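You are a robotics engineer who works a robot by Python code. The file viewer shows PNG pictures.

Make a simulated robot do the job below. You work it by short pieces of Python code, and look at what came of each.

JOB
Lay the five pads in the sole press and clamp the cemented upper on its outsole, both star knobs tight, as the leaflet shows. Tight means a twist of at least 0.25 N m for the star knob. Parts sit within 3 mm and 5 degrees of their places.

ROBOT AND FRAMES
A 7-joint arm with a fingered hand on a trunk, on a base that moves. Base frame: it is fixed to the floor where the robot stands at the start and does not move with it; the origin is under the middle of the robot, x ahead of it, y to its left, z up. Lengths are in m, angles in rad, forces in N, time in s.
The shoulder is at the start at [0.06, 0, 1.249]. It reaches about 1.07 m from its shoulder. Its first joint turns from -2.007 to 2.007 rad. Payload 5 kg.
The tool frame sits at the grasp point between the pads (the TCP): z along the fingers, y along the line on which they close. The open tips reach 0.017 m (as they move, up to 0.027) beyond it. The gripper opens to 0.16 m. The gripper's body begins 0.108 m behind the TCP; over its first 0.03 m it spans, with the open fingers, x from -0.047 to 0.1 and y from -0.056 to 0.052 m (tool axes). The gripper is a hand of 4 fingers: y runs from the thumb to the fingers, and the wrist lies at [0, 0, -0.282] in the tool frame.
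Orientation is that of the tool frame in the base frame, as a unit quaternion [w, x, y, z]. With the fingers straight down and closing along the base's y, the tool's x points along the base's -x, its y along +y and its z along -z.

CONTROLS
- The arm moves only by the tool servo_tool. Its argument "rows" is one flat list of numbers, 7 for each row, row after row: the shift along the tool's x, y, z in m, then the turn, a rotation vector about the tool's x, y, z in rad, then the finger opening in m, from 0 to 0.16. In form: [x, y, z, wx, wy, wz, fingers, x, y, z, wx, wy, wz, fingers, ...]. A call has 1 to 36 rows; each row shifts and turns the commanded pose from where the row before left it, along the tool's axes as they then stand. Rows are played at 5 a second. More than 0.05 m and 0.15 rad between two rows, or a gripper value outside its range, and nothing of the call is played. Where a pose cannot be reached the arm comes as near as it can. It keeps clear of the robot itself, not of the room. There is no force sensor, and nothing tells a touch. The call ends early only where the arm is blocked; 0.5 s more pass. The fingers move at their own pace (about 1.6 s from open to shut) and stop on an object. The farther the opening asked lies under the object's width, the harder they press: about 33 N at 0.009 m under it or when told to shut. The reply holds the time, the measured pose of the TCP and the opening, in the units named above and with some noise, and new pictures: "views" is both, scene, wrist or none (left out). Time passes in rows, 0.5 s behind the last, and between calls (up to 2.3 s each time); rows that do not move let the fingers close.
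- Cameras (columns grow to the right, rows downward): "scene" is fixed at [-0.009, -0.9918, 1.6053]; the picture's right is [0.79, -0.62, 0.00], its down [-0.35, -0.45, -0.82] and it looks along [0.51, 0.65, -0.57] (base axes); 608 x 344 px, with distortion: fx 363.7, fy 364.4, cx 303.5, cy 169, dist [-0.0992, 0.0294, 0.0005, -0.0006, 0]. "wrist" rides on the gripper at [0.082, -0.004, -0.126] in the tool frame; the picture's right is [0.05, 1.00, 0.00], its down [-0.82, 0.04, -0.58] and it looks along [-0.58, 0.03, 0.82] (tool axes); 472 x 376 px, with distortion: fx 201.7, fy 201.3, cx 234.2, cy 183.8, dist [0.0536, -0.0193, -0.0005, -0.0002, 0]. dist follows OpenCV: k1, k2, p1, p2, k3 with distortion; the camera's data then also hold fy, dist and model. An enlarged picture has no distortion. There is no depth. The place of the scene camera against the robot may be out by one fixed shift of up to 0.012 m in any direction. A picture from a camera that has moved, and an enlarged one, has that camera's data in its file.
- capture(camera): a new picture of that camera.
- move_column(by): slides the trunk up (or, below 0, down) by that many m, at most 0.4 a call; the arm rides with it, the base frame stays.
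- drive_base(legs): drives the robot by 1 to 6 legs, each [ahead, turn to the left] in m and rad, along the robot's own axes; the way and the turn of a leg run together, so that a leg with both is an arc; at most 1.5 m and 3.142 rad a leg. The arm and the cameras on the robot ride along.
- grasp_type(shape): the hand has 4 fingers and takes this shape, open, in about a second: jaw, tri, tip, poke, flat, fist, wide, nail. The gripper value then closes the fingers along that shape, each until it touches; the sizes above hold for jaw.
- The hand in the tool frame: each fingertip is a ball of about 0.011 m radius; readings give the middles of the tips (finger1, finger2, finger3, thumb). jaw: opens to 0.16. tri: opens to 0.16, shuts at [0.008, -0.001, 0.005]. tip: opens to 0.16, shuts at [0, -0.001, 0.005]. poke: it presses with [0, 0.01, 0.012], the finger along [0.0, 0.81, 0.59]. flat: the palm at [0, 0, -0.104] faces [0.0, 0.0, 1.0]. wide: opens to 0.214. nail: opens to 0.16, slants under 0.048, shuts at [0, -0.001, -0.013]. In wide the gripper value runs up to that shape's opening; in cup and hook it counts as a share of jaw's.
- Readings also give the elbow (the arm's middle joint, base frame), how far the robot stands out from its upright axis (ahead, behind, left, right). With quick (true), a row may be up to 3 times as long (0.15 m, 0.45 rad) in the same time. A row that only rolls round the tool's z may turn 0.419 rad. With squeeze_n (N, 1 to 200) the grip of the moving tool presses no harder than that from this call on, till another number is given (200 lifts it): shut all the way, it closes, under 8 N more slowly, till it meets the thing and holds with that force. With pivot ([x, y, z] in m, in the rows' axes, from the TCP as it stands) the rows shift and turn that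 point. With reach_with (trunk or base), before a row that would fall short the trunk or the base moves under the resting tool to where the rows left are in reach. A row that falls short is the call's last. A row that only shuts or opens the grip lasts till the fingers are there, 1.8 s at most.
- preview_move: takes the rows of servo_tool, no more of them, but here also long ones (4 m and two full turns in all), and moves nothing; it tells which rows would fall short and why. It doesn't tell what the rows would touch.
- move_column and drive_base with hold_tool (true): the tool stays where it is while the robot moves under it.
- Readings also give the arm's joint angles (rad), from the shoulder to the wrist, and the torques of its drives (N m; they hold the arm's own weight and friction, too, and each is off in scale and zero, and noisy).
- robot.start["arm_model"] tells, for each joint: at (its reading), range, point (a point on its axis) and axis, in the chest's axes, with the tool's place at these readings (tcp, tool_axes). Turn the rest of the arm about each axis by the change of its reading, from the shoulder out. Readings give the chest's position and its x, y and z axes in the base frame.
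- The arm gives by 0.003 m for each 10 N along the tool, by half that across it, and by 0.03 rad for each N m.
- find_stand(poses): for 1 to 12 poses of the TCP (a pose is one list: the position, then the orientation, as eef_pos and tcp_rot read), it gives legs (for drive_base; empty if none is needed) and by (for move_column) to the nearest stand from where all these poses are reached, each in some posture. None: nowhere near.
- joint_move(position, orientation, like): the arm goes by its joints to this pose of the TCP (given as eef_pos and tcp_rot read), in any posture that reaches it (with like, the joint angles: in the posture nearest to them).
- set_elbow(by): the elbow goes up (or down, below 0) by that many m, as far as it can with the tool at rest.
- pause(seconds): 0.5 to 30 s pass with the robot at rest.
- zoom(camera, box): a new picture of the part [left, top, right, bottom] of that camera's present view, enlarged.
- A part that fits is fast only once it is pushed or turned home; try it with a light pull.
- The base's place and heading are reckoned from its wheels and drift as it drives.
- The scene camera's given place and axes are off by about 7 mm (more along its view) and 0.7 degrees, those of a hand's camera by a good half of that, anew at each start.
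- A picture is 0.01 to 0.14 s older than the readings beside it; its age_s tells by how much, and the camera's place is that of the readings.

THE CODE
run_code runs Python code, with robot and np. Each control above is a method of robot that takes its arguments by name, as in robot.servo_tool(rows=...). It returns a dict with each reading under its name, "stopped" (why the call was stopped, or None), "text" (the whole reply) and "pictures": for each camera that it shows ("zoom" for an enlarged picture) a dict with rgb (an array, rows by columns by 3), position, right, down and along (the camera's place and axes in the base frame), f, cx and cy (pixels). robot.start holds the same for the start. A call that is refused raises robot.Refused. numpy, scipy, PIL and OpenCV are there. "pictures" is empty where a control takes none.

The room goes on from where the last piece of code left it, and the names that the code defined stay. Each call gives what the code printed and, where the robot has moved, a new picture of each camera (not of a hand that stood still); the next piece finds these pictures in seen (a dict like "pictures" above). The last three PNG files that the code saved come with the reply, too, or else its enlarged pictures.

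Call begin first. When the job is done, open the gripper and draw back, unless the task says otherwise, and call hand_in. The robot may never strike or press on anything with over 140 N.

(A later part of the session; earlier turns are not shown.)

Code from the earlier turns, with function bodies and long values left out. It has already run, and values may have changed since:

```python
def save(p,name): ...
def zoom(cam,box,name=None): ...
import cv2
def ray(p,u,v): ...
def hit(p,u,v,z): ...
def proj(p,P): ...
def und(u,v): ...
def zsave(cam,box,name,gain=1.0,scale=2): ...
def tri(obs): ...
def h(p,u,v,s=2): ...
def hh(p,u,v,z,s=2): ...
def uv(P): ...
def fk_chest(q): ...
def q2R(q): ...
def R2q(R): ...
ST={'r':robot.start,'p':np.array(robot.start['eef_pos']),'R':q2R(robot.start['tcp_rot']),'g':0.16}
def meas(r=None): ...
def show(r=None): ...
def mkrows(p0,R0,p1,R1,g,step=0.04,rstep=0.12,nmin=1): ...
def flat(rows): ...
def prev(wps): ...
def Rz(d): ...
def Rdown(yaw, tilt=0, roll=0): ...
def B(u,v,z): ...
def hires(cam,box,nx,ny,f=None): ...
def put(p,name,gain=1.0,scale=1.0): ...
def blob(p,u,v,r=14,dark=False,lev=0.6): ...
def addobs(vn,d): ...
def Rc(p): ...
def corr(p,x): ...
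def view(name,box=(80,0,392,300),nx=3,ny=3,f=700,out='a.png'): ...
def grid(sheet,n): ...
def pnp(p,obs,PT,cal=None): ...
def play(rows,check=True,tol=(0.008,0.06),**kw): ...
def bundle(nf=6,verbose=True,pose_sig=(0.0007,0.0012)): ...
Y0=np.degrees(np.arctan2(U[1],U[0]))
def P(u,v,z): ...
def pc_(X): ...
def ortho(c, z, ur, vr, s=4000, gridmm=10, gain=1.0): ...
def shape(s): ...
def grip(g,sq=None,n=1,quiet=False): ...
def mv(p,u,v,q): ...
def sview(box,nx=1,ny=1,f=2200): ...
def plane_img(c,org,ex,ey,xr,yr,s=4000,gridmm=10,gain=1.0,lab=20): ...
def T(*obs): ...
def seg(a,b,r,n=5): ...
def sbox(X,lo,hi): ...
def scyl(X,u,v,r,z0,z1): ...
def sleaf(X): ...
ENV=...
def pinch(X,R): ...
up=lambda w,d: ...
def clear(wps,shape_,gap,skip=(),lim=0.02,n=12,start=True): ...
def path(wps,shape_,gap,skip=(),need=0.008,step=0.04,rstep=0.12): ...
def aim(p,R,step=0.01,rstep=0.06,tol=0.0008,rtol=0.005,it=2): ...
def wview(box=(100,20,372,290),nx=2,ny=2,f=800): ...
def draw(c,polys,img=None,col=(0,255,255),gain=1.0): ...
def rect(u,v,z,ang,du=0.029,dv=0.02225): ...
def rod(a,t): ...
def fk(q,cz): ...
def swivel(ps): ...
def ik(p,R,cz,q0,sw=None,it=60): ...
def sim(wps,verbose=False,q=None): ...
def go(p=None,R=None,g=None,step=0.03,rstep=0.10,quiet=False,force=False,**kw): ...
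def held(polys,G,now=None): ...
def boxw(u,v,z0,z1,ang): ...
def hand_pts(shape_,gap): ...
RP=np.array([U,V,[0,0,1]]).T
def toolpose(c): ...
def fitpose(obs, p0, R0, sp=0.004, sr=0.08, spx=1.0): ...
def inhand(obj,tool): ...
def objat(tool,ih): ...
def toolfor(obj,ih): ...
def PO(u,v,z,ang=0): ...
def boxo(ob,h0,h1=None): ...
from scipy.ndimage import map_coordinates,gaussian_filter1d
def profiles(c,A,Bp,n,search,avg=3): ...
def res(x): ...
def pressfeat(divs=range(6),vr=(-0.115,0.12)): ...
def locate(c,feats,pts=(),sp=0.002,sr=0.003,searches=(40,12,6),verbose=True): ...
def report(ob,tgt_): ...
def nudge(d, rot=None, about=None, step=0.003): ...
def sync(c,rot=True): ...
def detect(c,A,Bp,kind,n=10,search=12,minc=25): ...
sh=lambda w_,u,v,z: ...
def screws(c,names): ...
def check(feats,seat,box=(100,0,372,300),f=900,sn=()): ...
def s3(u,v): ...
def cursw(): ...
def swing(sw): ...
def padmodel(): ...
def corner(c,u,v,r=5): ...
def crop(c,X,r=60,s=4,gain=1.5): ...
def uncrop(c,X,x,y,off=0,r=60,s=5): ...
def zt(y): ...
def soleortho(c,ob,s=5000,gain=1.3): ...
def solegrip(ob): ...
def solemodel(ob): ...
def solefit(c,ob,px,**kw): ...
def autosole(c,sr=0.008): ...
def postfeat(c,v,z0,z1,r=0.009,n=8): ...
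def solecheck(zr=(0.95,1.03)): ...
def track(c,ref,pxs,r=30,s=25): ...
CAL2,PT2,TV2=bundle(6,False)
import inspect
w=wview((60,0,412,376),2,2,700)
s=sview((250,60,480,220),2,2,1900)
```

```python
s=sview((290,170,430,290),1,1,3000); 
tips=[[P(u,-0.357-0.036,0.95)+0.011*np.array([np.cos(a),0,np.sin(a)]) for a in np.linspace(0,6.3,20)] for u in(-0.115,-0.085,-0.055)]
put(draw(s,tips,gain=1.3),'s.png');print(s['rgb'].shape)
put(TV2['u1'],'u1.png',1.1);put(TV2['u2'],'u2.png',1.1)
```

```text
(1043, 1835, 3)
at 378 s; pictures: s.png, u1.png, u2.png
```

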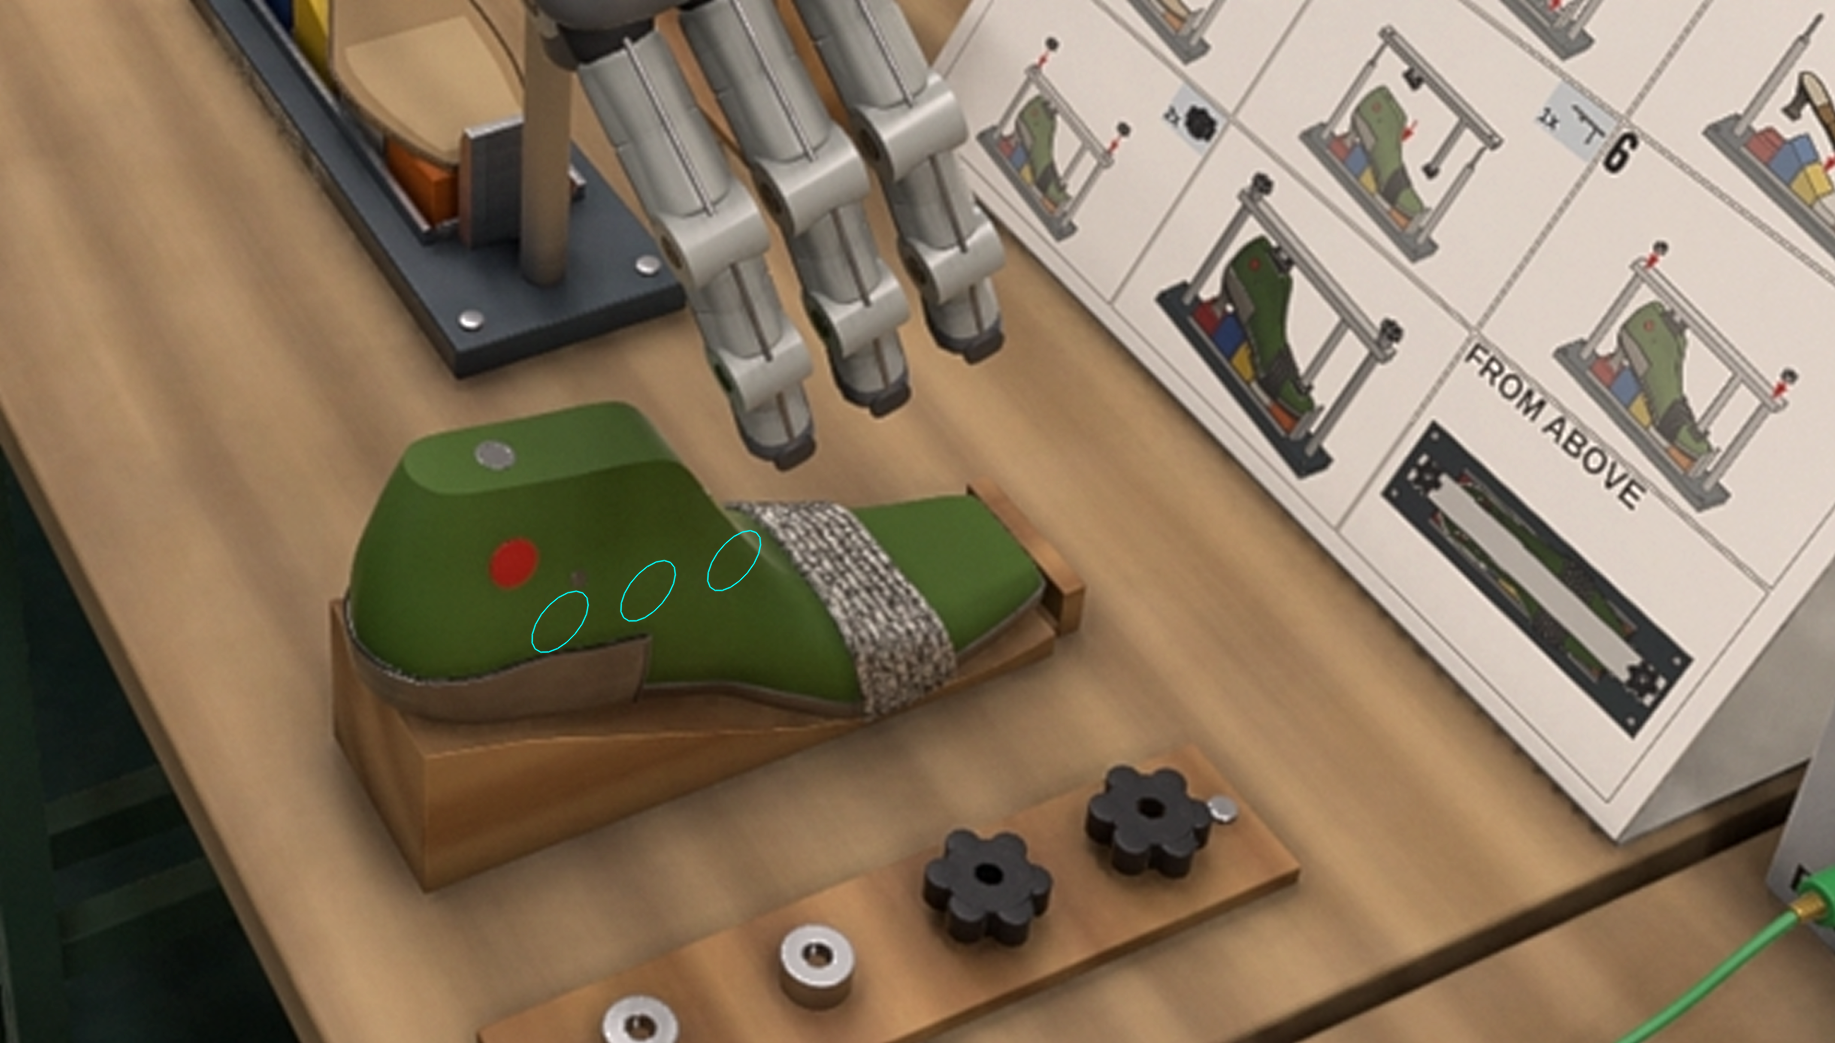

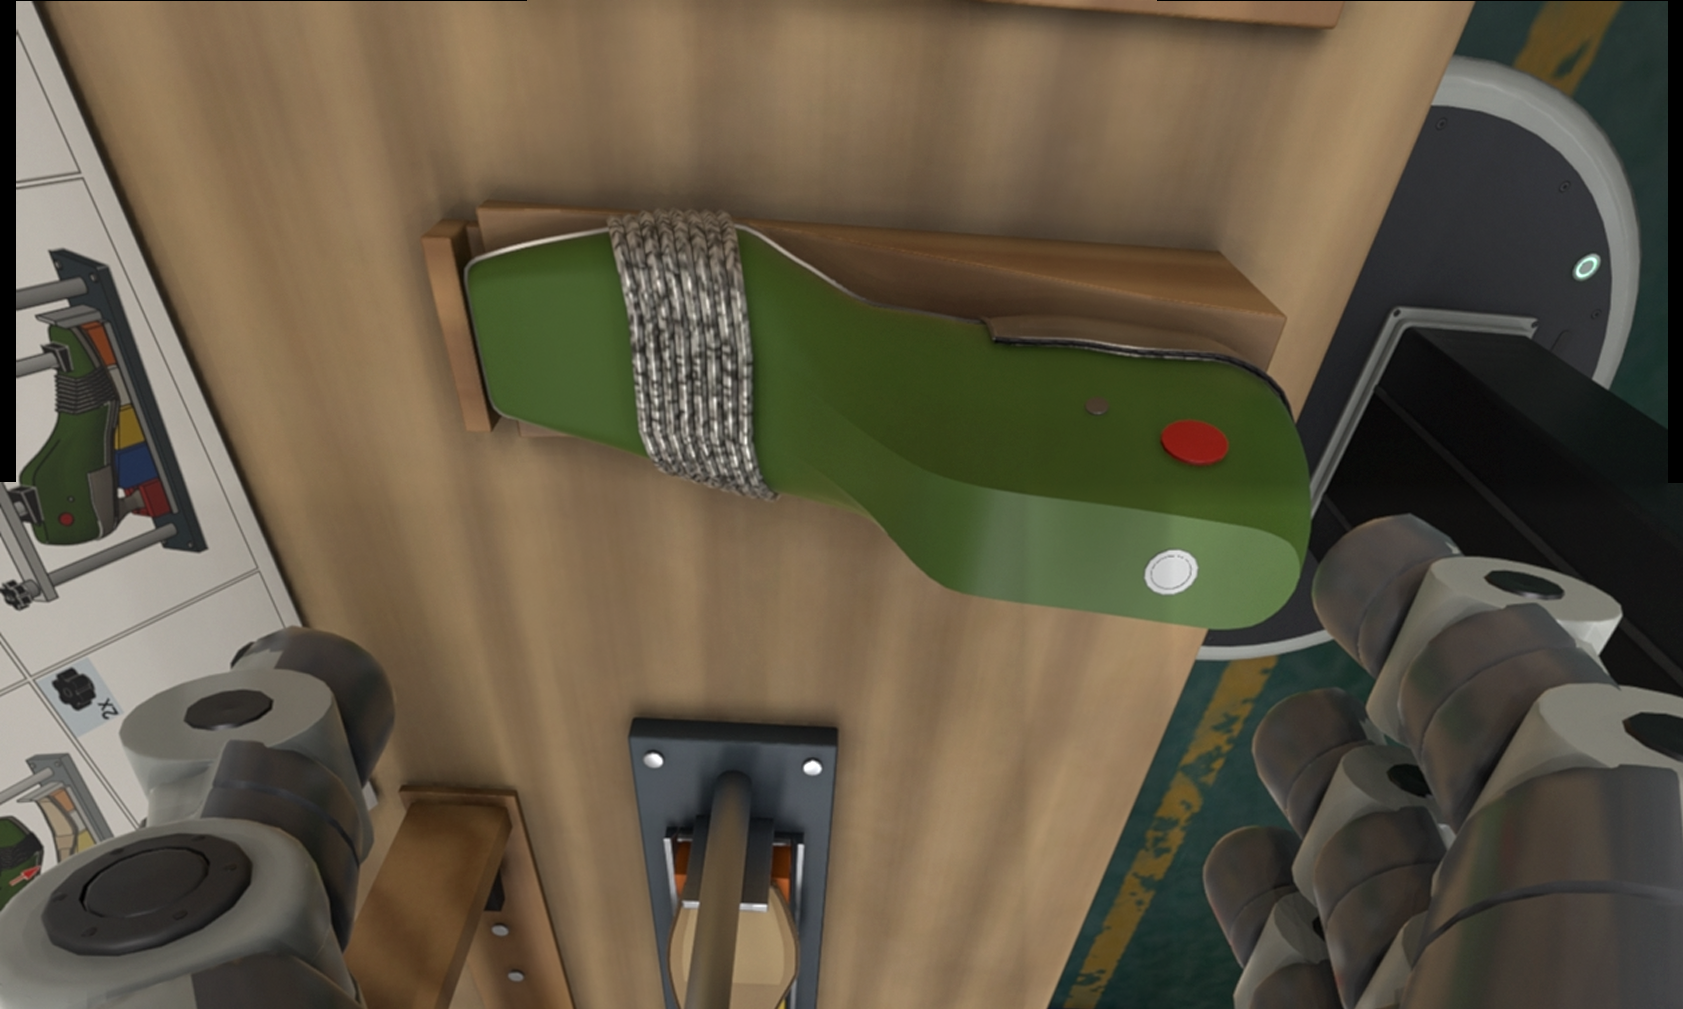

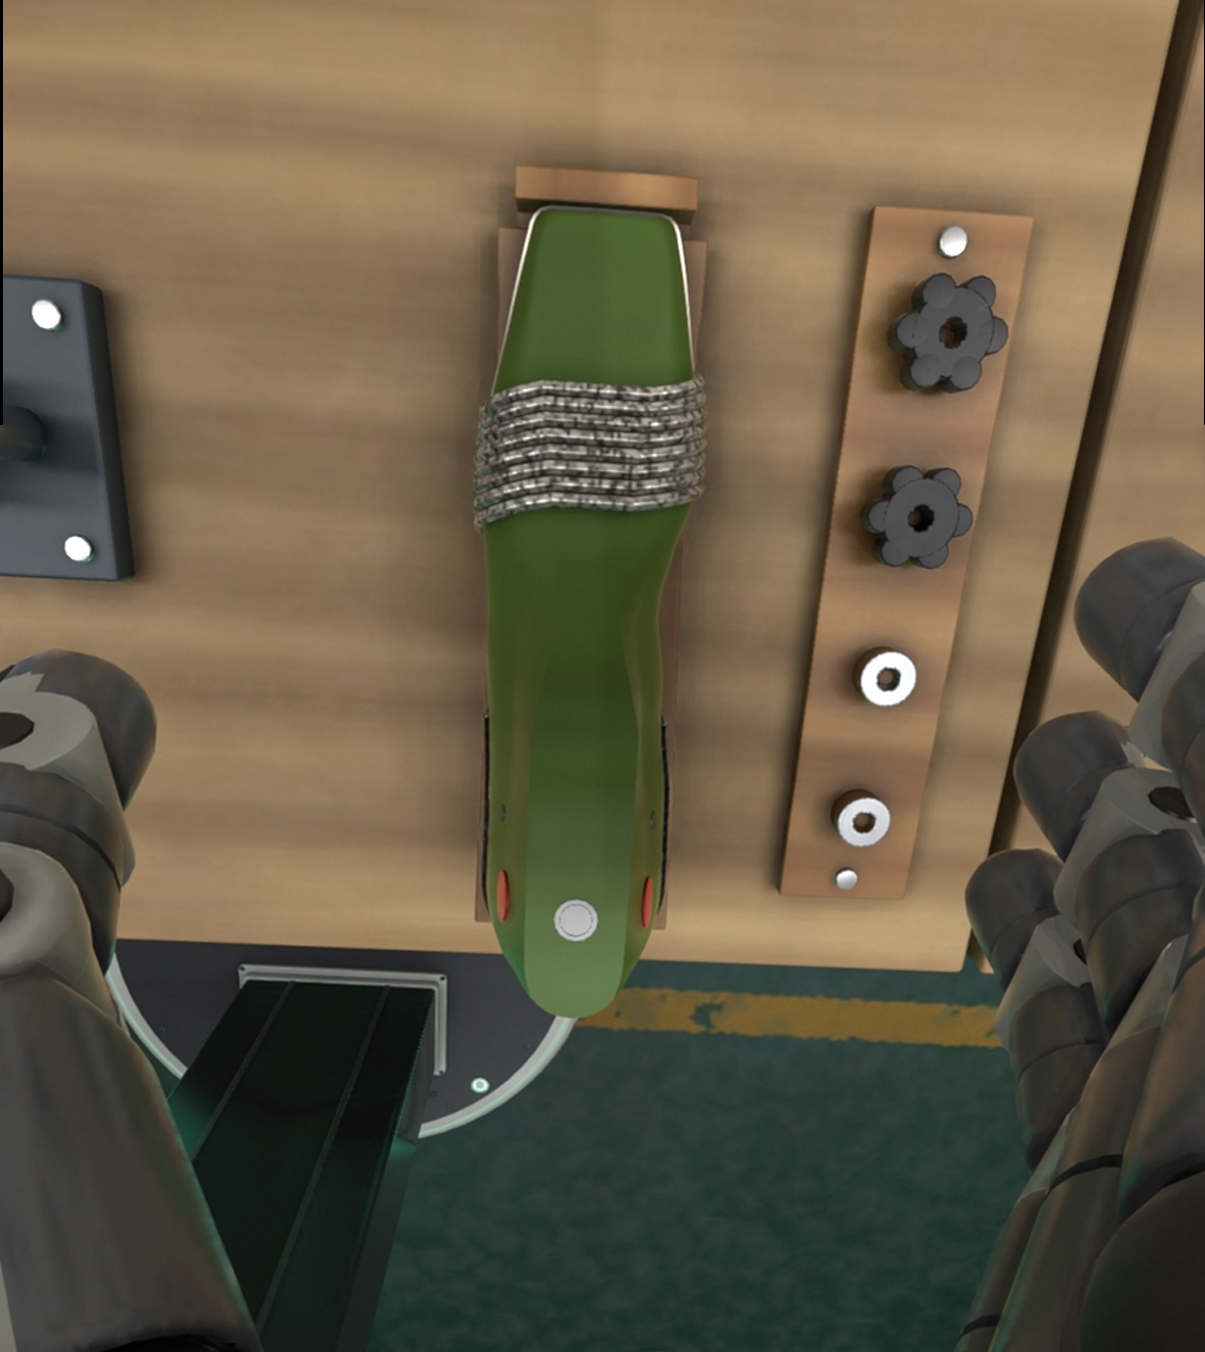

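```python
pts=[]
for k,(a,b) in dict(NB=(265,226),NF=(289,408),bsb=(970,169),disc=(677,697)).items():
    o=np.array(blob(w,a,b,r=24,lev=0.45));pts.append((PT2[k],o));print(k,o,np.round(proj(w,PT2[k])[0]-o,1))
c=locate(w,[],pts=pts,searches=(5,),sr=0.003);print([np.round(proj(c,X)[0]-o,1) for X,o in pts]);sync(c,rot=False)
G=pinch(P(-0.085,-0.357,0.944),Rdown(Y0+180,0))
Gp=pinch(P(0,0.047,0.944+0.038),Rdown(Y0+90,0))
wps=[up(G,0.07),G,up(G,0.20),(P(-0.13,-0.2,1.17),Rdown(Y0+135,0)),(P(-0.1,0.047,1.15),Rdown(Y0+90,0)),up(Gp,0.1),Gp]
print(sim(wps,True))
clear(wps[:2],'jaw',0.09,skip=('shoe',),lim=0.06)
clear(wps[-3:],'jaw',0.09,skip=('sole',),lim=0.06,start=False)
```

```text
NB [264.1712 226.5993] [-0.6  4.1]
NF [288.4906 408.0896] [0.2 3.9]
bsb [970.5434 170.2495] [-1.6  0.6]
disc [676.6372 697.8444] [-0.1  2.4]
  locate n 0 inl 1 med px 0.00 shift mm [-0.82  0.46  0.13] mrad [-0.4  0.3  3.6]
[array([-0. ,  0.1]), array([0.2, 0.4]), array([-0.1, -0.5]), array([-0.1,  0.1])]
  sync mm [0.5 0.6 1.6] deg [-0.09 -0.22  0.39]
   sim [-0.06  0.56 -0.74  2.08  0.36  0.83  0.28] sw 21
   sim [ 0.05  0.69 -0.62  2.08  0.55  0.69  0.21] sw 22
   sim [-0.23  0.33 -0.93  1.99  0.01  1.14  0.39] sw 16
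   sim [-0.81 -0.13 -1.02  2.27 -0.44  1.11  1.92] sw -7
   sim [-1.02  0.1  -0.65  2.17 -0.21  1.05  3.17] sw 4
   sim [-0.82  0.44 -0.61  1.94  0.07  1.    2.91] sw 15
   sim [-0.74  0.62 -0.5   1.98  0.28  0.77  2.86] sw 16
((-0.17205606402670393, 7), np.float64(0.686905899819974), array([-0.7363,  0.6213, -0.5037,  1.9785,  0.2778,  0.7663,  2.8621]))
clear: {}
clear: {'postF': (41.3, 'palm', 2, 1.0), 'bridge': (45.4, 'thumb', 2, 1.0)}
at 378 s; pictures: none, as the robot has not moved
```

```python
cz=ST['r']['chest position'][2]
def simsw(seq):
    sv=(ST['p'],ST['R']);q=np.array(ST['r']['joint angles'])
    try:
        for it in seq:
            if np.isscalar(it):
                s0=swivel(fk(q,cz)[3])
                for s_ in np.linspace(s0,it,6): q,e=ik(ST['p'],ST['R'],cz,q,s_)
                print('  swing',round(s0),'->',it,np.round(q,2))
            else:
                mm,m6,q=sim([it],q=q);ST['p'],ST['R']=it
                print('  ',np.round(pc_(it[0])*1000),np.round(q,2),'sw',round(swivel(fk(q,cz)[3])),'margin',np.round(mm,2),'q6',round(float(m6),2))
    finally: ST['p'],ST['R']=sv
    return q
W1=up(G,0.22);W2=(P(-0.10,-0.30,1.17),Rdown(Y0+135,0));W3=(P(-0.11,0.047,1.17),Rdown(Y0+90,0))
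simsw([up(G,0.07),G,W1,55,W2,55,W3,50,up(Gp,0.15),Gp])
go(*up(G,0.07),g=0.09)
go(*G,step=0.015)
wG=wview((60,0,412,376),2,2,700); put(wG,'w.png',1.1)
s=sview((290,170,430,290),1,1,2200); put(s,'s.png',1.3)
```

```text
[ -85. -358. 1019.] [-0.06  0.56 -0.74  2.08  0.36  0.83  0.28] sw 21 margin [0.43 4.  ] q6 0.74
   [ -85. -358.  949.] [ 0.05  0.69 -0.62  2.08  0.55  0.69  0.21] sw 22 margin [0.48 4.  ] q6 0.69
   [ -85. -358. 1169.] [-0.25  0.3  -0.94  1.96 -0.04  1.19  0.41] sw 15 margin [0.48 4.  ] q6 0.73
  swing 15 -> 55 [-0.55  0.86 -1.6   1.96  0.42  1.6  -0.25]
   [-100. -300. 1170.] [-0.71  1.1  -1.81  2.09  0.46  1.85  0.33] sw 71 margin [0.48 4.  ] q6 1.63
  swing 71 -> 55 [-0.76  0.85 -1.7   2.09  0.41  1.58  0.59]
   [-110.   47. 1170.] [-1.54  1.38 -1.98  2.17  0.37  2.24  1.62] sw 90 margin [0.33 4.  ] q6 1.61
  swing 90 -> 50 [-1.74  0.78 -1.74  2.17  0.37  1.5   2.32]
   [  -0.   47. 1137.] [-1.34  0.85 -1.44  1.9   0.46  1.5   2.29] sw 51 margin [0.3 1. ] q6 1.48
   [ -0.  47. 987.] [-1.23  1.05 -1.21  1.98  0.83  1.27  2.22] sw 55 margin [0.59 4.  ] q6 1.27
t 378.8 pos [ 0.4339 -0.4922  1.0193] err mm [-0.6 -0.9  0.5] rot err deg [ 0.11 -0.01  0.32] gap 0.1003 stopped None
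   q [-0.051, 0.564, -0.738, 2.077, 0.365, 0.833, 0.276] tq [-0.33, -19.26, -4.72, -7.87, 0.01, -0.08, -0.02] elbow [0.3349, -0.2276, 1.5765] chest z 1.2634
   predicted [-0.06  0.56 -0.74  2.08  0.36  0.83  0.28]
t 380.4 pos [ 0.4345 -0.4926  0.9474] err mm [-0.  -1.3 -1.4] rot err deg [ 0.11 -0.01  0.32] gap 0.0899 stopped None
   q [0.054, 0.695, -0.607, 2.077, 0.543, 0.684, 0.208] tq [0.53, -21.48, -4.89, -6.61, 0.06, -0.09, -0.06] elbow [0.3684, -0.2583, 1.5375] chest z 1.2634
   predicted [ 0.05  0.69 -0.62  2.08  0.55  0.69  0.21]
at 380 s; pictures: scene, wrist, w.png, s.png
```

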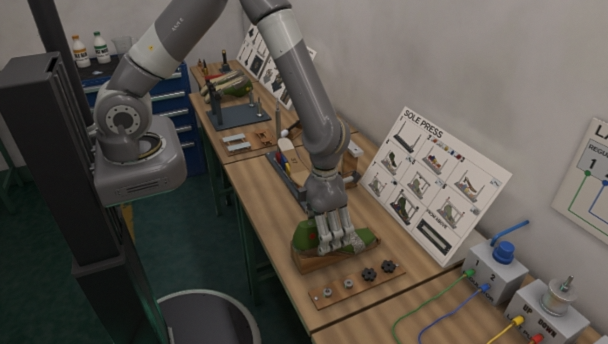

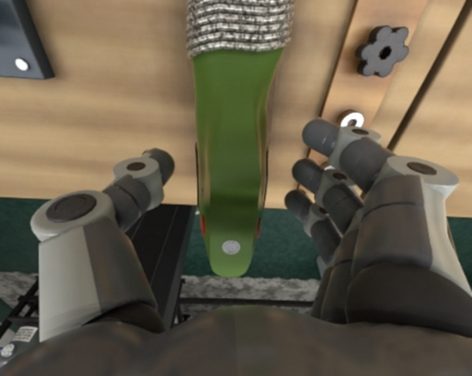

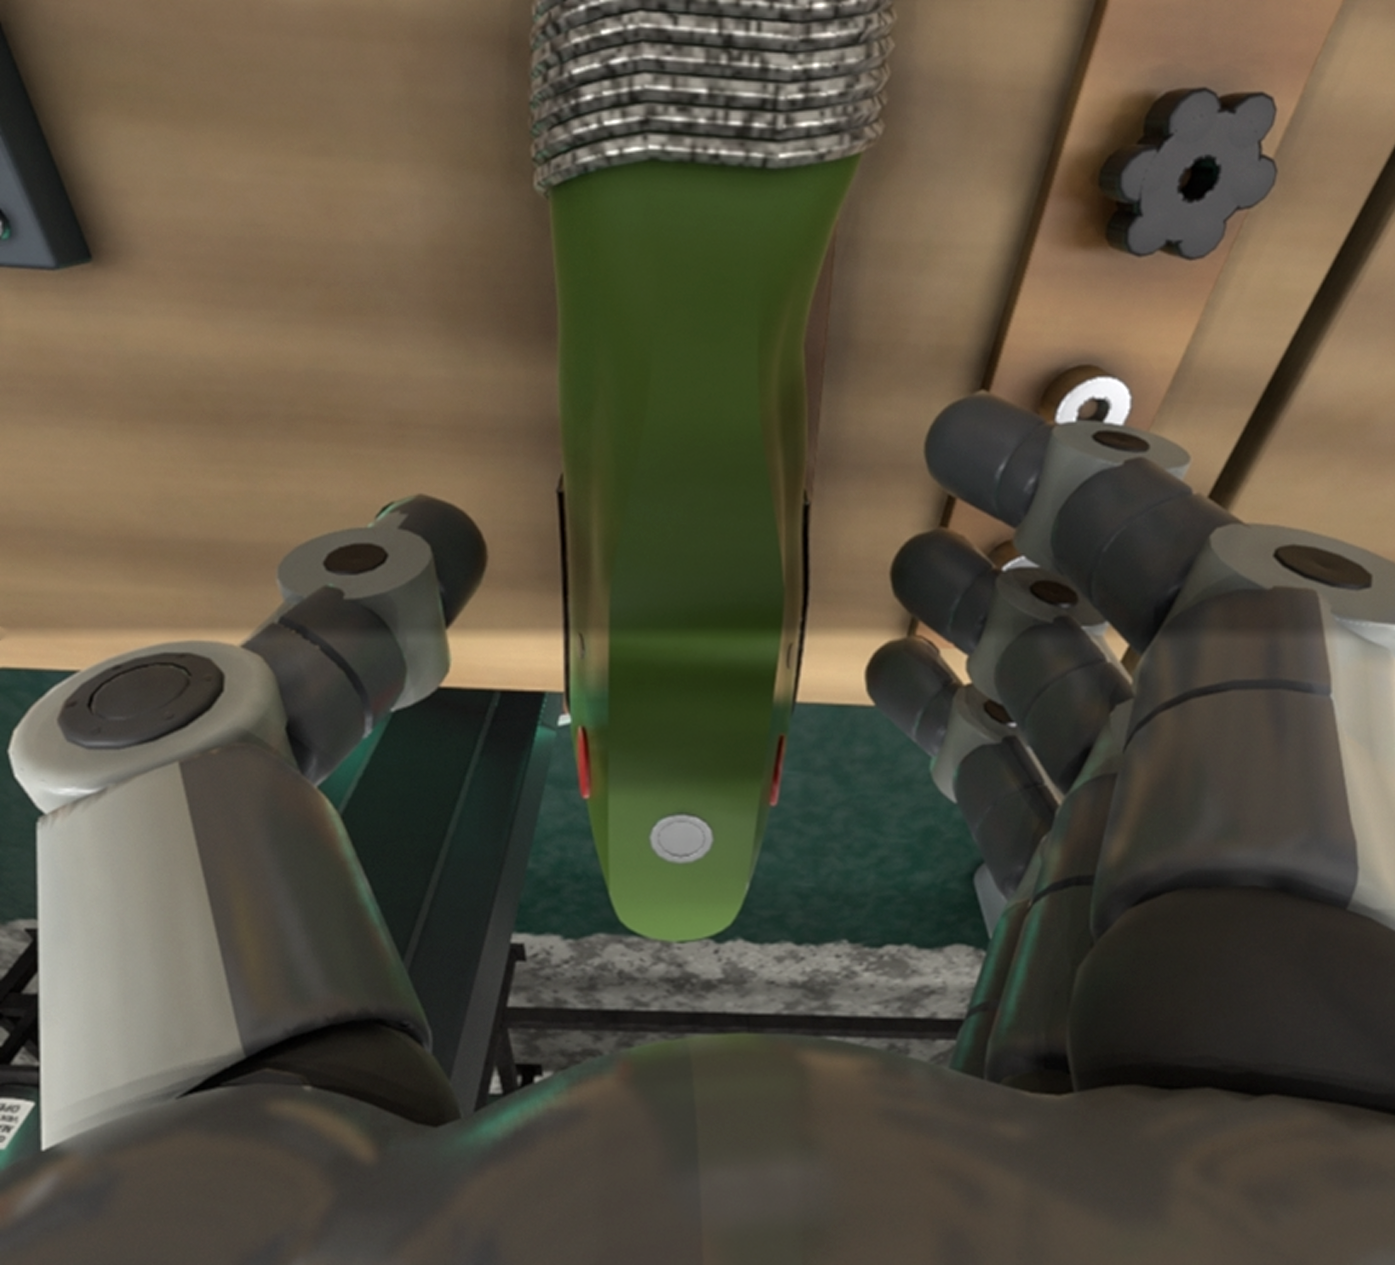

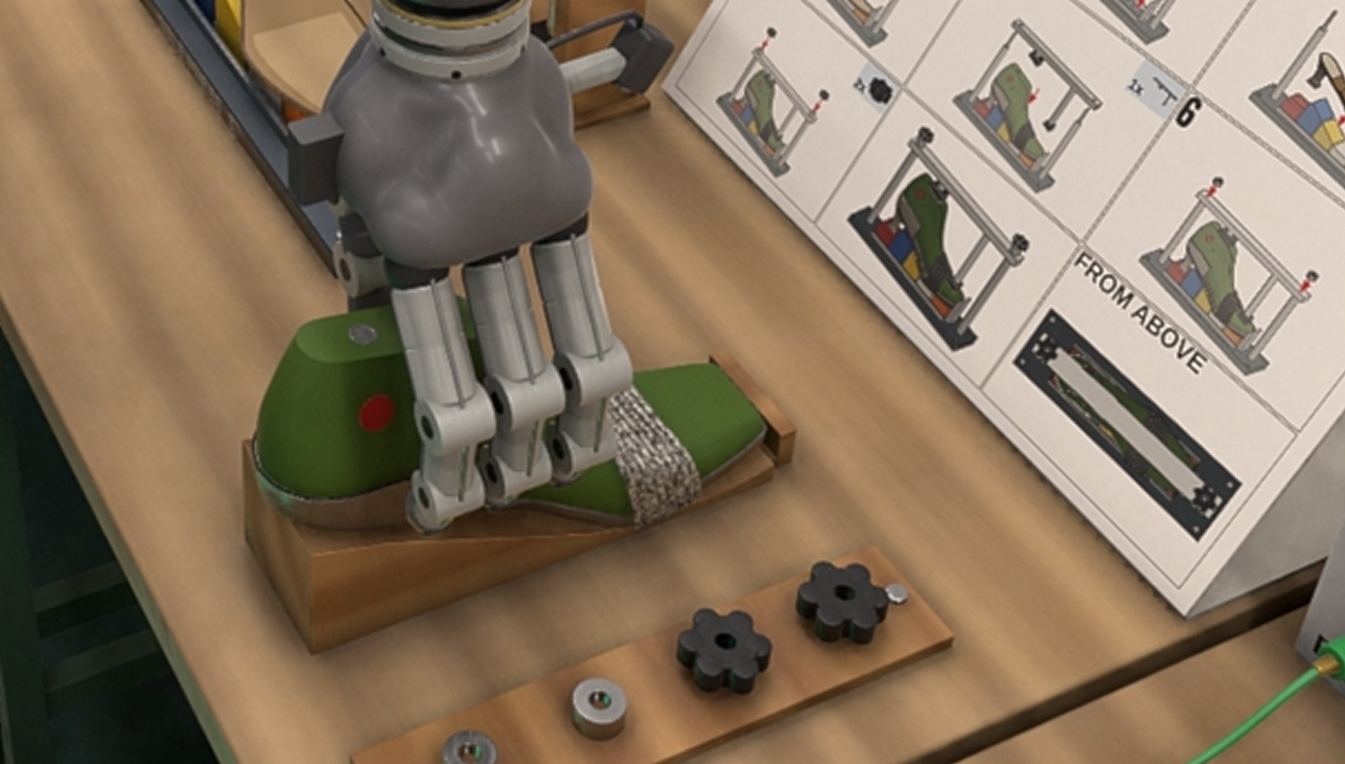

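```python
ob_={'disc':(681.3,838.3),'dot+':(584,763),'dot-':(777,770),'cnt+':(561,489),'cnt-':(807,503),'kn1':(1199,179),'sp2':(1093,404)}
for k,o in ob_.items(): print(k,np.round(proj(wG,PT2[k])[0]-o,1))
cG=locate(wG,[],pts=[(PT2[k],np.array(o)) for k,o in ob_.items() if k in('disc','dot+','dot-','cnt+','cnt-')],searches=(5,),sr=0.003)
for k,o in ob_.items(): print(k,np.round(proj(cG,PT2[k])[0]-o,1))
tp=toolpose(cG);print(np.round(RP.T@(tp[0]-ST['p'])*1000,1))
# wrap corners from two views
for nm,a,b in [('wrapL',(604,391),(545,193)),('wrapM',(650,377),(655,161)),('wrapR',(765,373),(862,154))]:
    print(nm,T((c,*a),(cG,*b)))
grip(0.062,sq=12);grip(0.0,sq=12,n=2);grip(0.0,sq=33,n=3)
w1=wview((60,0,412,376),2,2,700); put(w1,'w.png',1.1);show()
```

```text
disc [4.8 5.4]
dot+ [3.1 3.7]
dot- [5.9 3.8]
cnt+ [1.2 5.2]
cnt- [2.7 0.5]
kn1 [-1.1  0.3]
sp2 [3.  9.2]
  locate n 0 inl 1 med px 0.00 shift mm [-0.   -0.62  1.07] mrad [2.4 0.7 4.7]
disc [-0.   0.2]
dot+ [-0.3 -0.9]
dot- [1.3 0.1]
cnt+ [-0.6  2. ]
cnt- [-0.3 -1.4]
kn1 [-4.3  2.1]
sp2 [-0.2  9.6]
[-0.2 -0.1  0.2]
wrapL (array([ -20. , -320.5,  896.6]), array([0.1, 0.1]))
wrapM (array([ -15. , -339.9,  832.6]), array([2.1, 2.1]))
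wrapR (array([  -8.6, -390.6,  888.1]), array([0., 0.]))
gap 0.0611 tips [[0.0299, 0.0426, 0.0061], [0.0001, 0.0418, 0.0064], [-0.0304, 0.0422, 0.0059], [-0.0001, -0.0431, 0.0046]]
gap 0.0466 tips [[0.0299, 0.0289, 0.0066], [-0.0006, 0.0322, 0.0062], [-0.0302, 0.0362, 0.0055], [-0.0001, -0.0384, 0.0029]]
gap 0.0445 tips [[0.0305, 0.0281, 0.0063], [0.0003, 0.0312, 0.006], [-0.0296, 0.0337, 0.0056], [0.0001, -0.0357, 0.0046]]
t 384.0 pos [ 0.4346 -0.4926  0.9476] err mm [ 0.1 -1.3 -1.2] rot err deg [0.   0.   0.32] gap 0.0445 stopped None
   q [0.052, 0.693, -0.609, 2.079, 0.543, 0.682, 0.209] tq [0.54, -22.01, -4.87, -5.76, -0.14, 0.02, -0.04] elbow [0.3673, -0.2558, 1.5387] chest z 1.2633
at 384 s; pictures: scene, wrist, w.png
```

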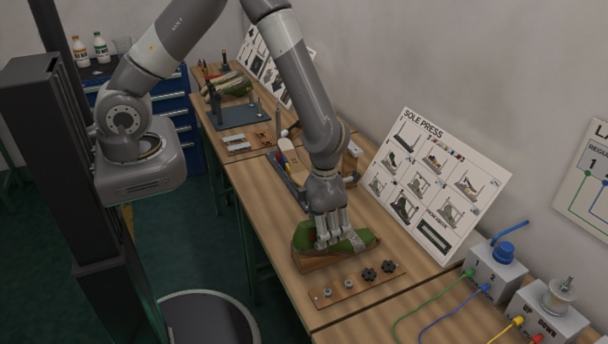

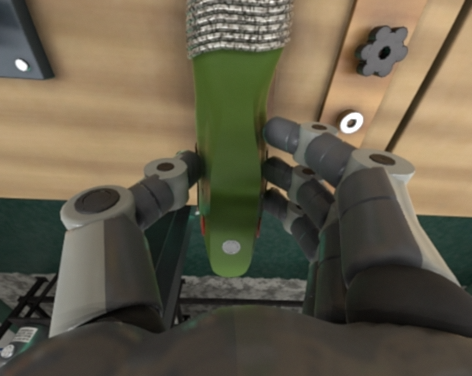

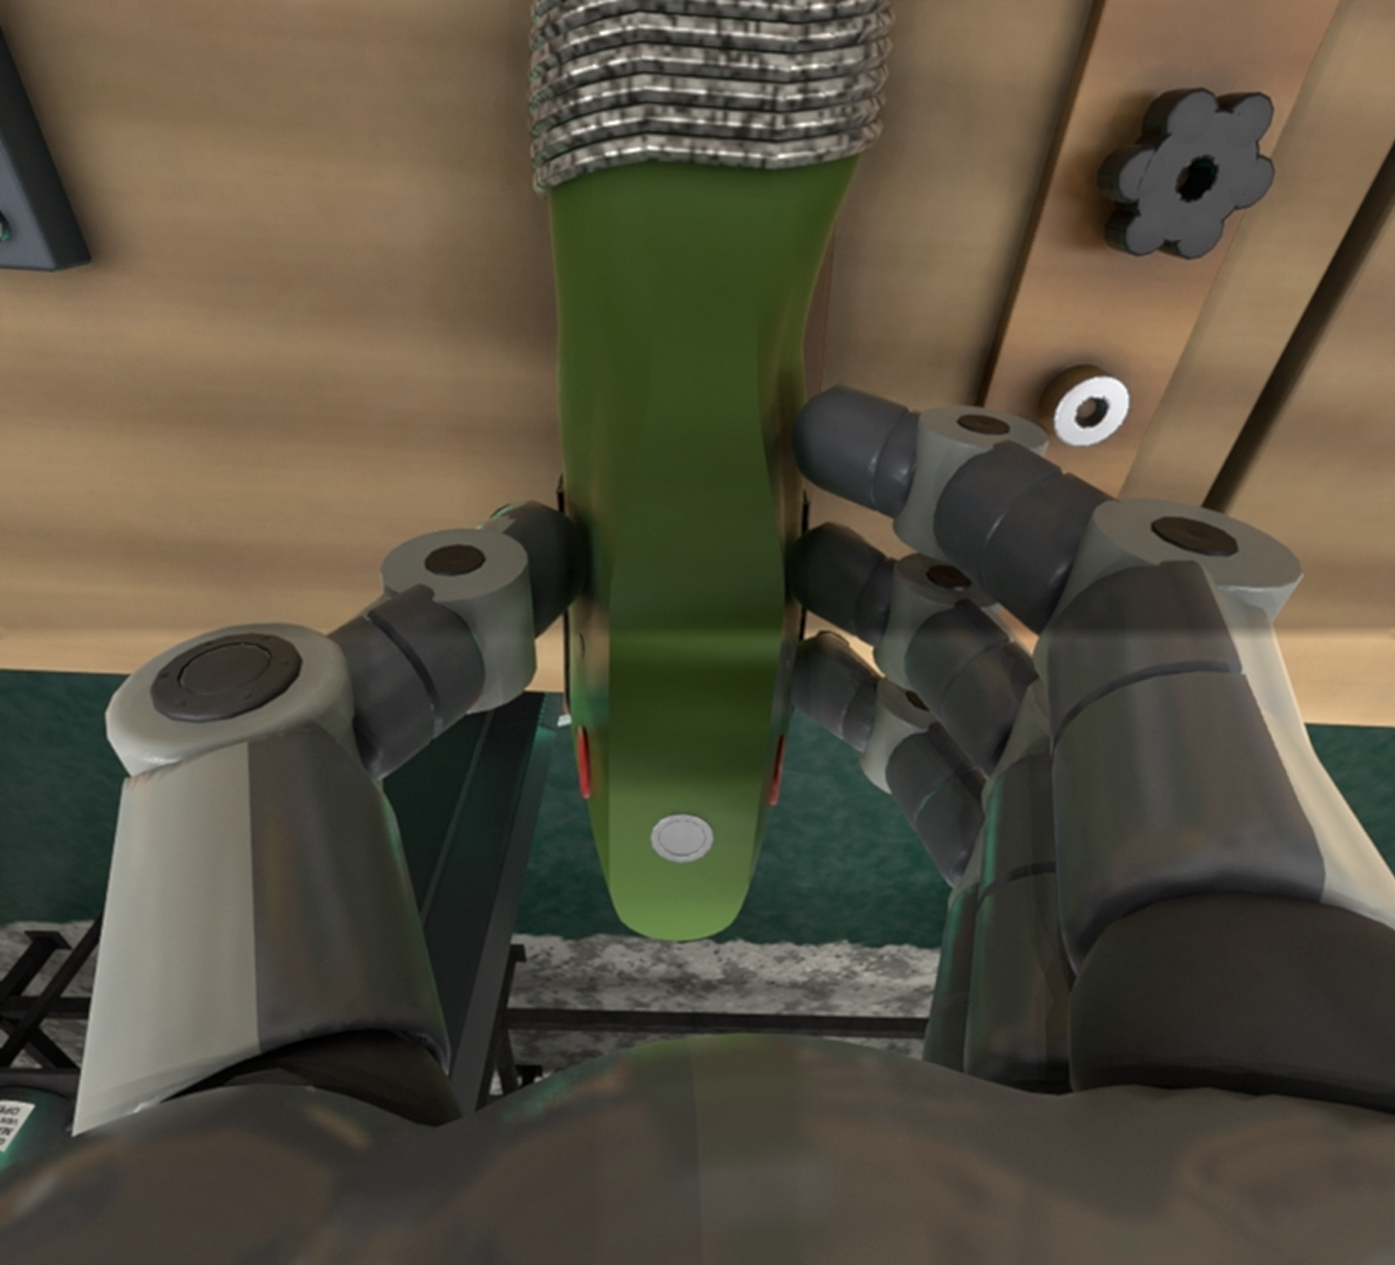

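```python
UPX=[(681,838),(584,763),(777,770),(580,150),(700,120),(830,120),(610,60),(800,60)]
print(track(w1,wG,UPX))
nudge((-0.5,0,15),step=0.003)
w2=wview((60,0,412,376),2,2,700);print(track(w2,wG,UPX));show()
s=sview((290,170,430,290),1,1,2200); put(s,'s.png',1.3)
```

```text
[(1, 0, 0.91), (0, -1, 0.94), (0, 0, 0.97), (-1, 1, 0.98), (-1, 1, 0.96), (-2, 1, 0.95), (-1, 1, 0.96), (-2, 1, 0.97)]
[(2, -2, 0.9), (1, 0, 0.9), (1, 1, 0.94), (0, 4, 0.97), (-2, 4, 0.93), (-3, 4, 0.93), (-1, 6, 0.94), (-3, 6, 0.93)]
t 385.5 pos [ 0.4332 -0.4922  0.9647] err mm [-0.9 -1.   0.9] rot err deg [-0.24 -0.09  0.21] gap 0.0437 stopped None
   q [0.028, 0.661, -0.637, 2.086, 0.506, 0.707, 0.227] tq [0.26, -22.96, -6.08, -7.82, -0.02, 0.1, -0.01] elbow [0.3621, -0.2479, 1.5496] chest z 1.2639
at 386 s; pictures: scene, wrist, s.png
```

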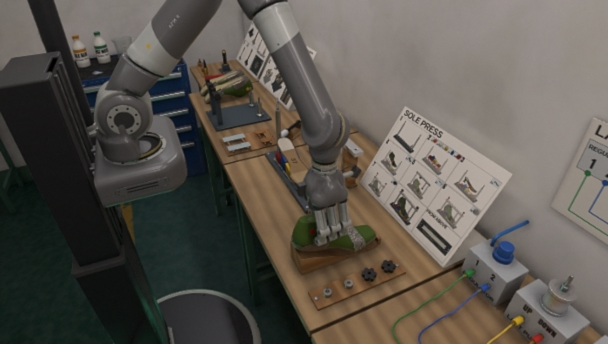

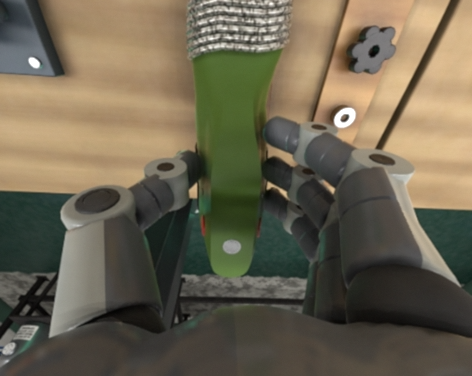

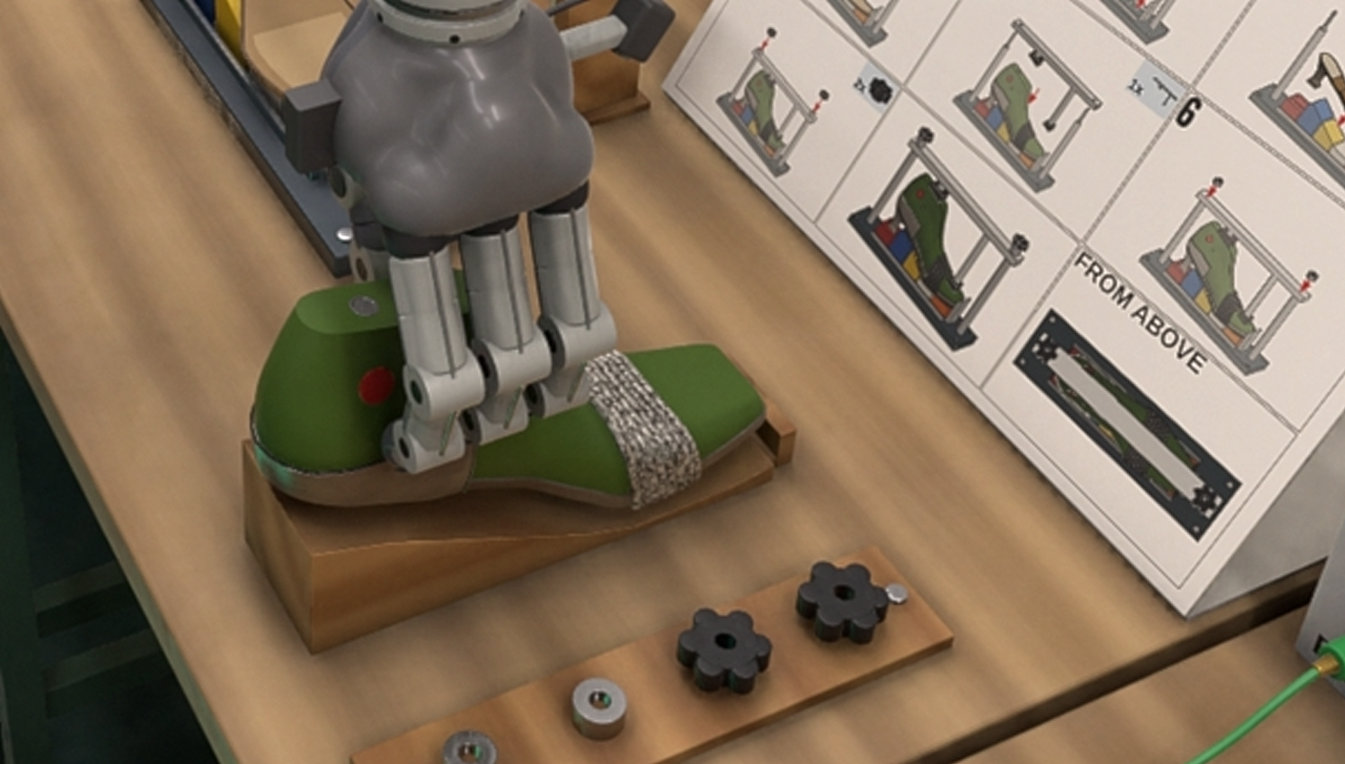

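```python
W1=up(G,0.21)
go(*W1,step=0.02,quiet=True);swing(40)
w2=wview((160,0,312,376),1,2,700);print(track(w2,wG,UPX))
simsw([W2,W3,50,up(Gp,0.15),Gp])
go(*W2,step=0.025,rstep=0.07);print(cursw())
w2=wview((160,0,312,376),1,2,700);print(track(w2,wG,UPX))
```

```text
swivel 16 -> 40 [-0.531, 0.646, -1.428, 1.981, 0.321, 1.37, -0.017]
[(2, -3, 0.91), (1, -1, 0.83), (1, 0, 0.92), (1, 7, 0.92), (-1, 7, 0.92), (-4, 7, 0.94), (1, 9, 0.91), (-4, 9, 0.92)]
   [-100. -300. 1170.] [-0.76  0.86 -1.7   2.09  0.41  1.59  0.59] sw 55 margin [0.48 4.  ] q6 1.4
   [-110.   47. 1170.] [-1.54  1.38 -1.98  2.17  0.38  2.24  1.62] sw 91 margin [0.33 4.  ] q6 1.61
  swing 91 -> 50 [-1.74  0.78 -1.74  2.17  0.37  1.5   2.32]
   [  -0.   47. 1137.] [-1.33  0.85 -1.44  1.9   0.46  1.49  2.29] sw 51 margin [0.3 1. ] q6 1.48
   [ -0.  47. 987.] [-1.22  1.06 -1.21  1.98  0.83  1.26  2.22] sw 55 margin [0.59 4.  ] q6 1.26
t 392.5 pos [ 0.4322 -0.4322  1.1695] err mm [-0.5 -0.3 -0.5] rot err deg [ 0.04 -0.16  0.2 ] gap 0.044 stopped None
   q [-0.764, 0.864, -1.709, 2.093, 0.417, 1.592, 0.574] tq [0.22, -14.8, -12.94, -9.3, 0.06, -0.17, 0.0] elbow [0.383, -0.0454, 1.5221] chest z 1.2634
   predicted [-0.76  0.86 -1.7   2.09  0.41  1.59  0.59]
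55.68187842555886
[(0, -3, 0.86), (0, 5, 0.9), (0, -4, 0.76), (2, 9, 0.83), (-1, 9, 0.87), (-4, 9, 0.83), (2, 12, 0.76), (-4, 11, 0.83)]
at 392 s; pictures: scene, wrist, 998_zoom.png, 1001_zoom.png, 1002_zoom.png
```

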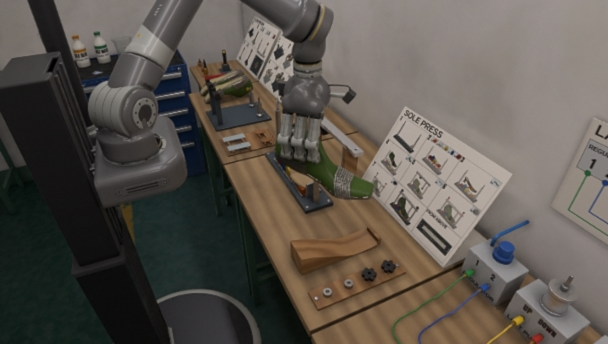

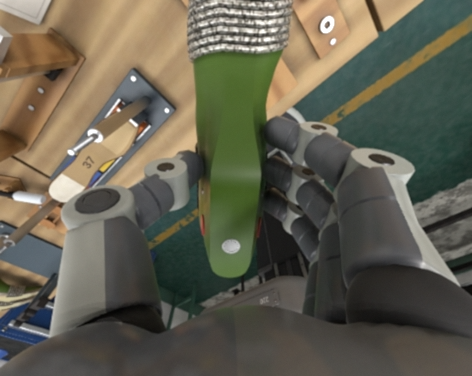

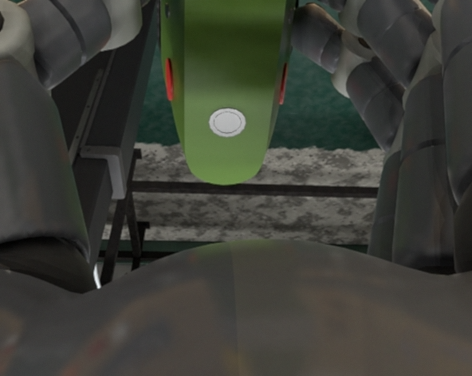

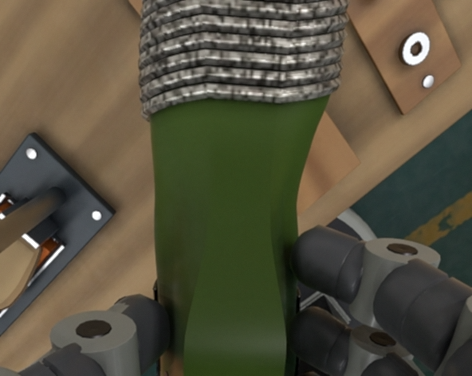

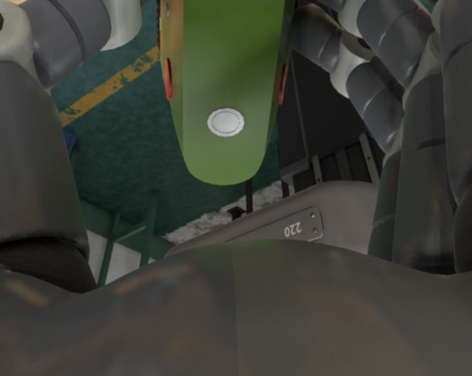

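```python
def patch(cv_,X,e1,e2,n=21,d=0.0004):
    g=(np.arange(n)-n//2)*d;A,B_=np.meshgrid(g,g);Q=X+A[...,None]*e1+B_[...,None]*e2
    uv_=proj(cv_,Q.reshape(-1,3));gr=cv_.setdefault('gr',cv2.cvtColor(cv_['rgb'],cv2.COLOR_RGB2GRAY).astype(np.float32))
    a=map_coordinates(gr,[uv_[:,1],uv_[:,0]],order=1);a=a-a.mean();return a/np.linalg.norm(a)
WP=[]
for px in [(600,140),(650,120),(700,120),(770,120),(830,120),(610,60),(700,50),(800,60)]:
    best=(-1,)
    for z in np.arange(0.885,0.925,0.0004):
        X=hit(cG,*px,z)
        for sl in (0.2,0.45):
            for sv in (-0.8,-0.4,0,0.4,0.8):
                e1=RP@np.array([1,0,-sl]);e2=RP@np.array([0,1,sv])
                a=patch(cG,X,e1,e2)
                for du in (-0.0006,0,0.0006):
                    sc_=a@patch(TV2['u1'],X+RP@np.array([du,0,0]),e1,e2)
                    if sc_>best[0]: best=(sc_,z,sl,sv,du)
    X=hit(cG,*px,best[1]);print(px,np.round(best,4),np.round(pc_(X)*1000,1));WP.append((px,X,best[0]))
W3=(P(-0.11,0.042,1.17),Rdown(Y0+90,0))
go(*W3,step=0.03,rstep=0.08,quiet=True);swing(55);show()
w3=wview((60,0,412,376),2,2,700);print(track(w3,wG,UPX));put(w3,'w.png',1.1)
s=sview((250,60,400,200),1,1,2200); put(s,'s.png',1.3)
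```

```text
(600, 140) [ 0.8872  0.9018  0.45   -0.4     0.    ] [  -9.5 -333.2  901.8]
(650, 120) [0.8942 0.9014 0.45   0.     0.    ] [  -5.4 -343.4  901.4]
(700, 120) [0.9301 0.901  0.45   0.     0.    ] [  -4.8 -353.6  901. ]
(770, 120) [0.8888 0.9006 0.45   0.     0.    ] [  -3.8 -368.   900.6]
(830, 120) [0.907  0.8978 0.45   0.4    0.    ] [  -3.  -380.7  897.8]
(610, 60) [ 0.8952  0.8954  0.45   -0.4     0.    ] [   3.9 -334.7  895.4]
(700, 50) [0.946  0.8954 0.2    0.     0.    ] [   6.7 -352.9  895.4]
(800, 60) [0.913 0.895 0.45  0.    0.   ] [   6.5 -373.3  895. ]
  swivel 91 -> 56 [-1.714, 0.866, -1.78, 2.176, 0.407, 1.581, 2.21]
t 397.2 pos [ 0.4988 -0.0949  1.1704] err mm [-0.1  1.3  0.4] rot err deg [-0.09 -0.07  0.34] gap 0.0437 stopped None
   q [-1.714, 0.866, -1.78, 2.176, 0.407, 1.581, 2.21] tq [-0.11, -13.09, -11.81, -9.89, -0.25, -0.04, 0.01] elbow [0.1774, 0.1236, 1.5204] chest z 1.2639
[(-2, -5, 0.8), (-2, -7, 0.55), (-10, -19, 0.47), (3, 11, 0.81), (-1, 12, 0.62), (-5, 12, 0.8), (3, 15, 0.7), (-4, 15, 0.72)]
at 397 s; pictures: scene, wrist, w.png, s.png
```

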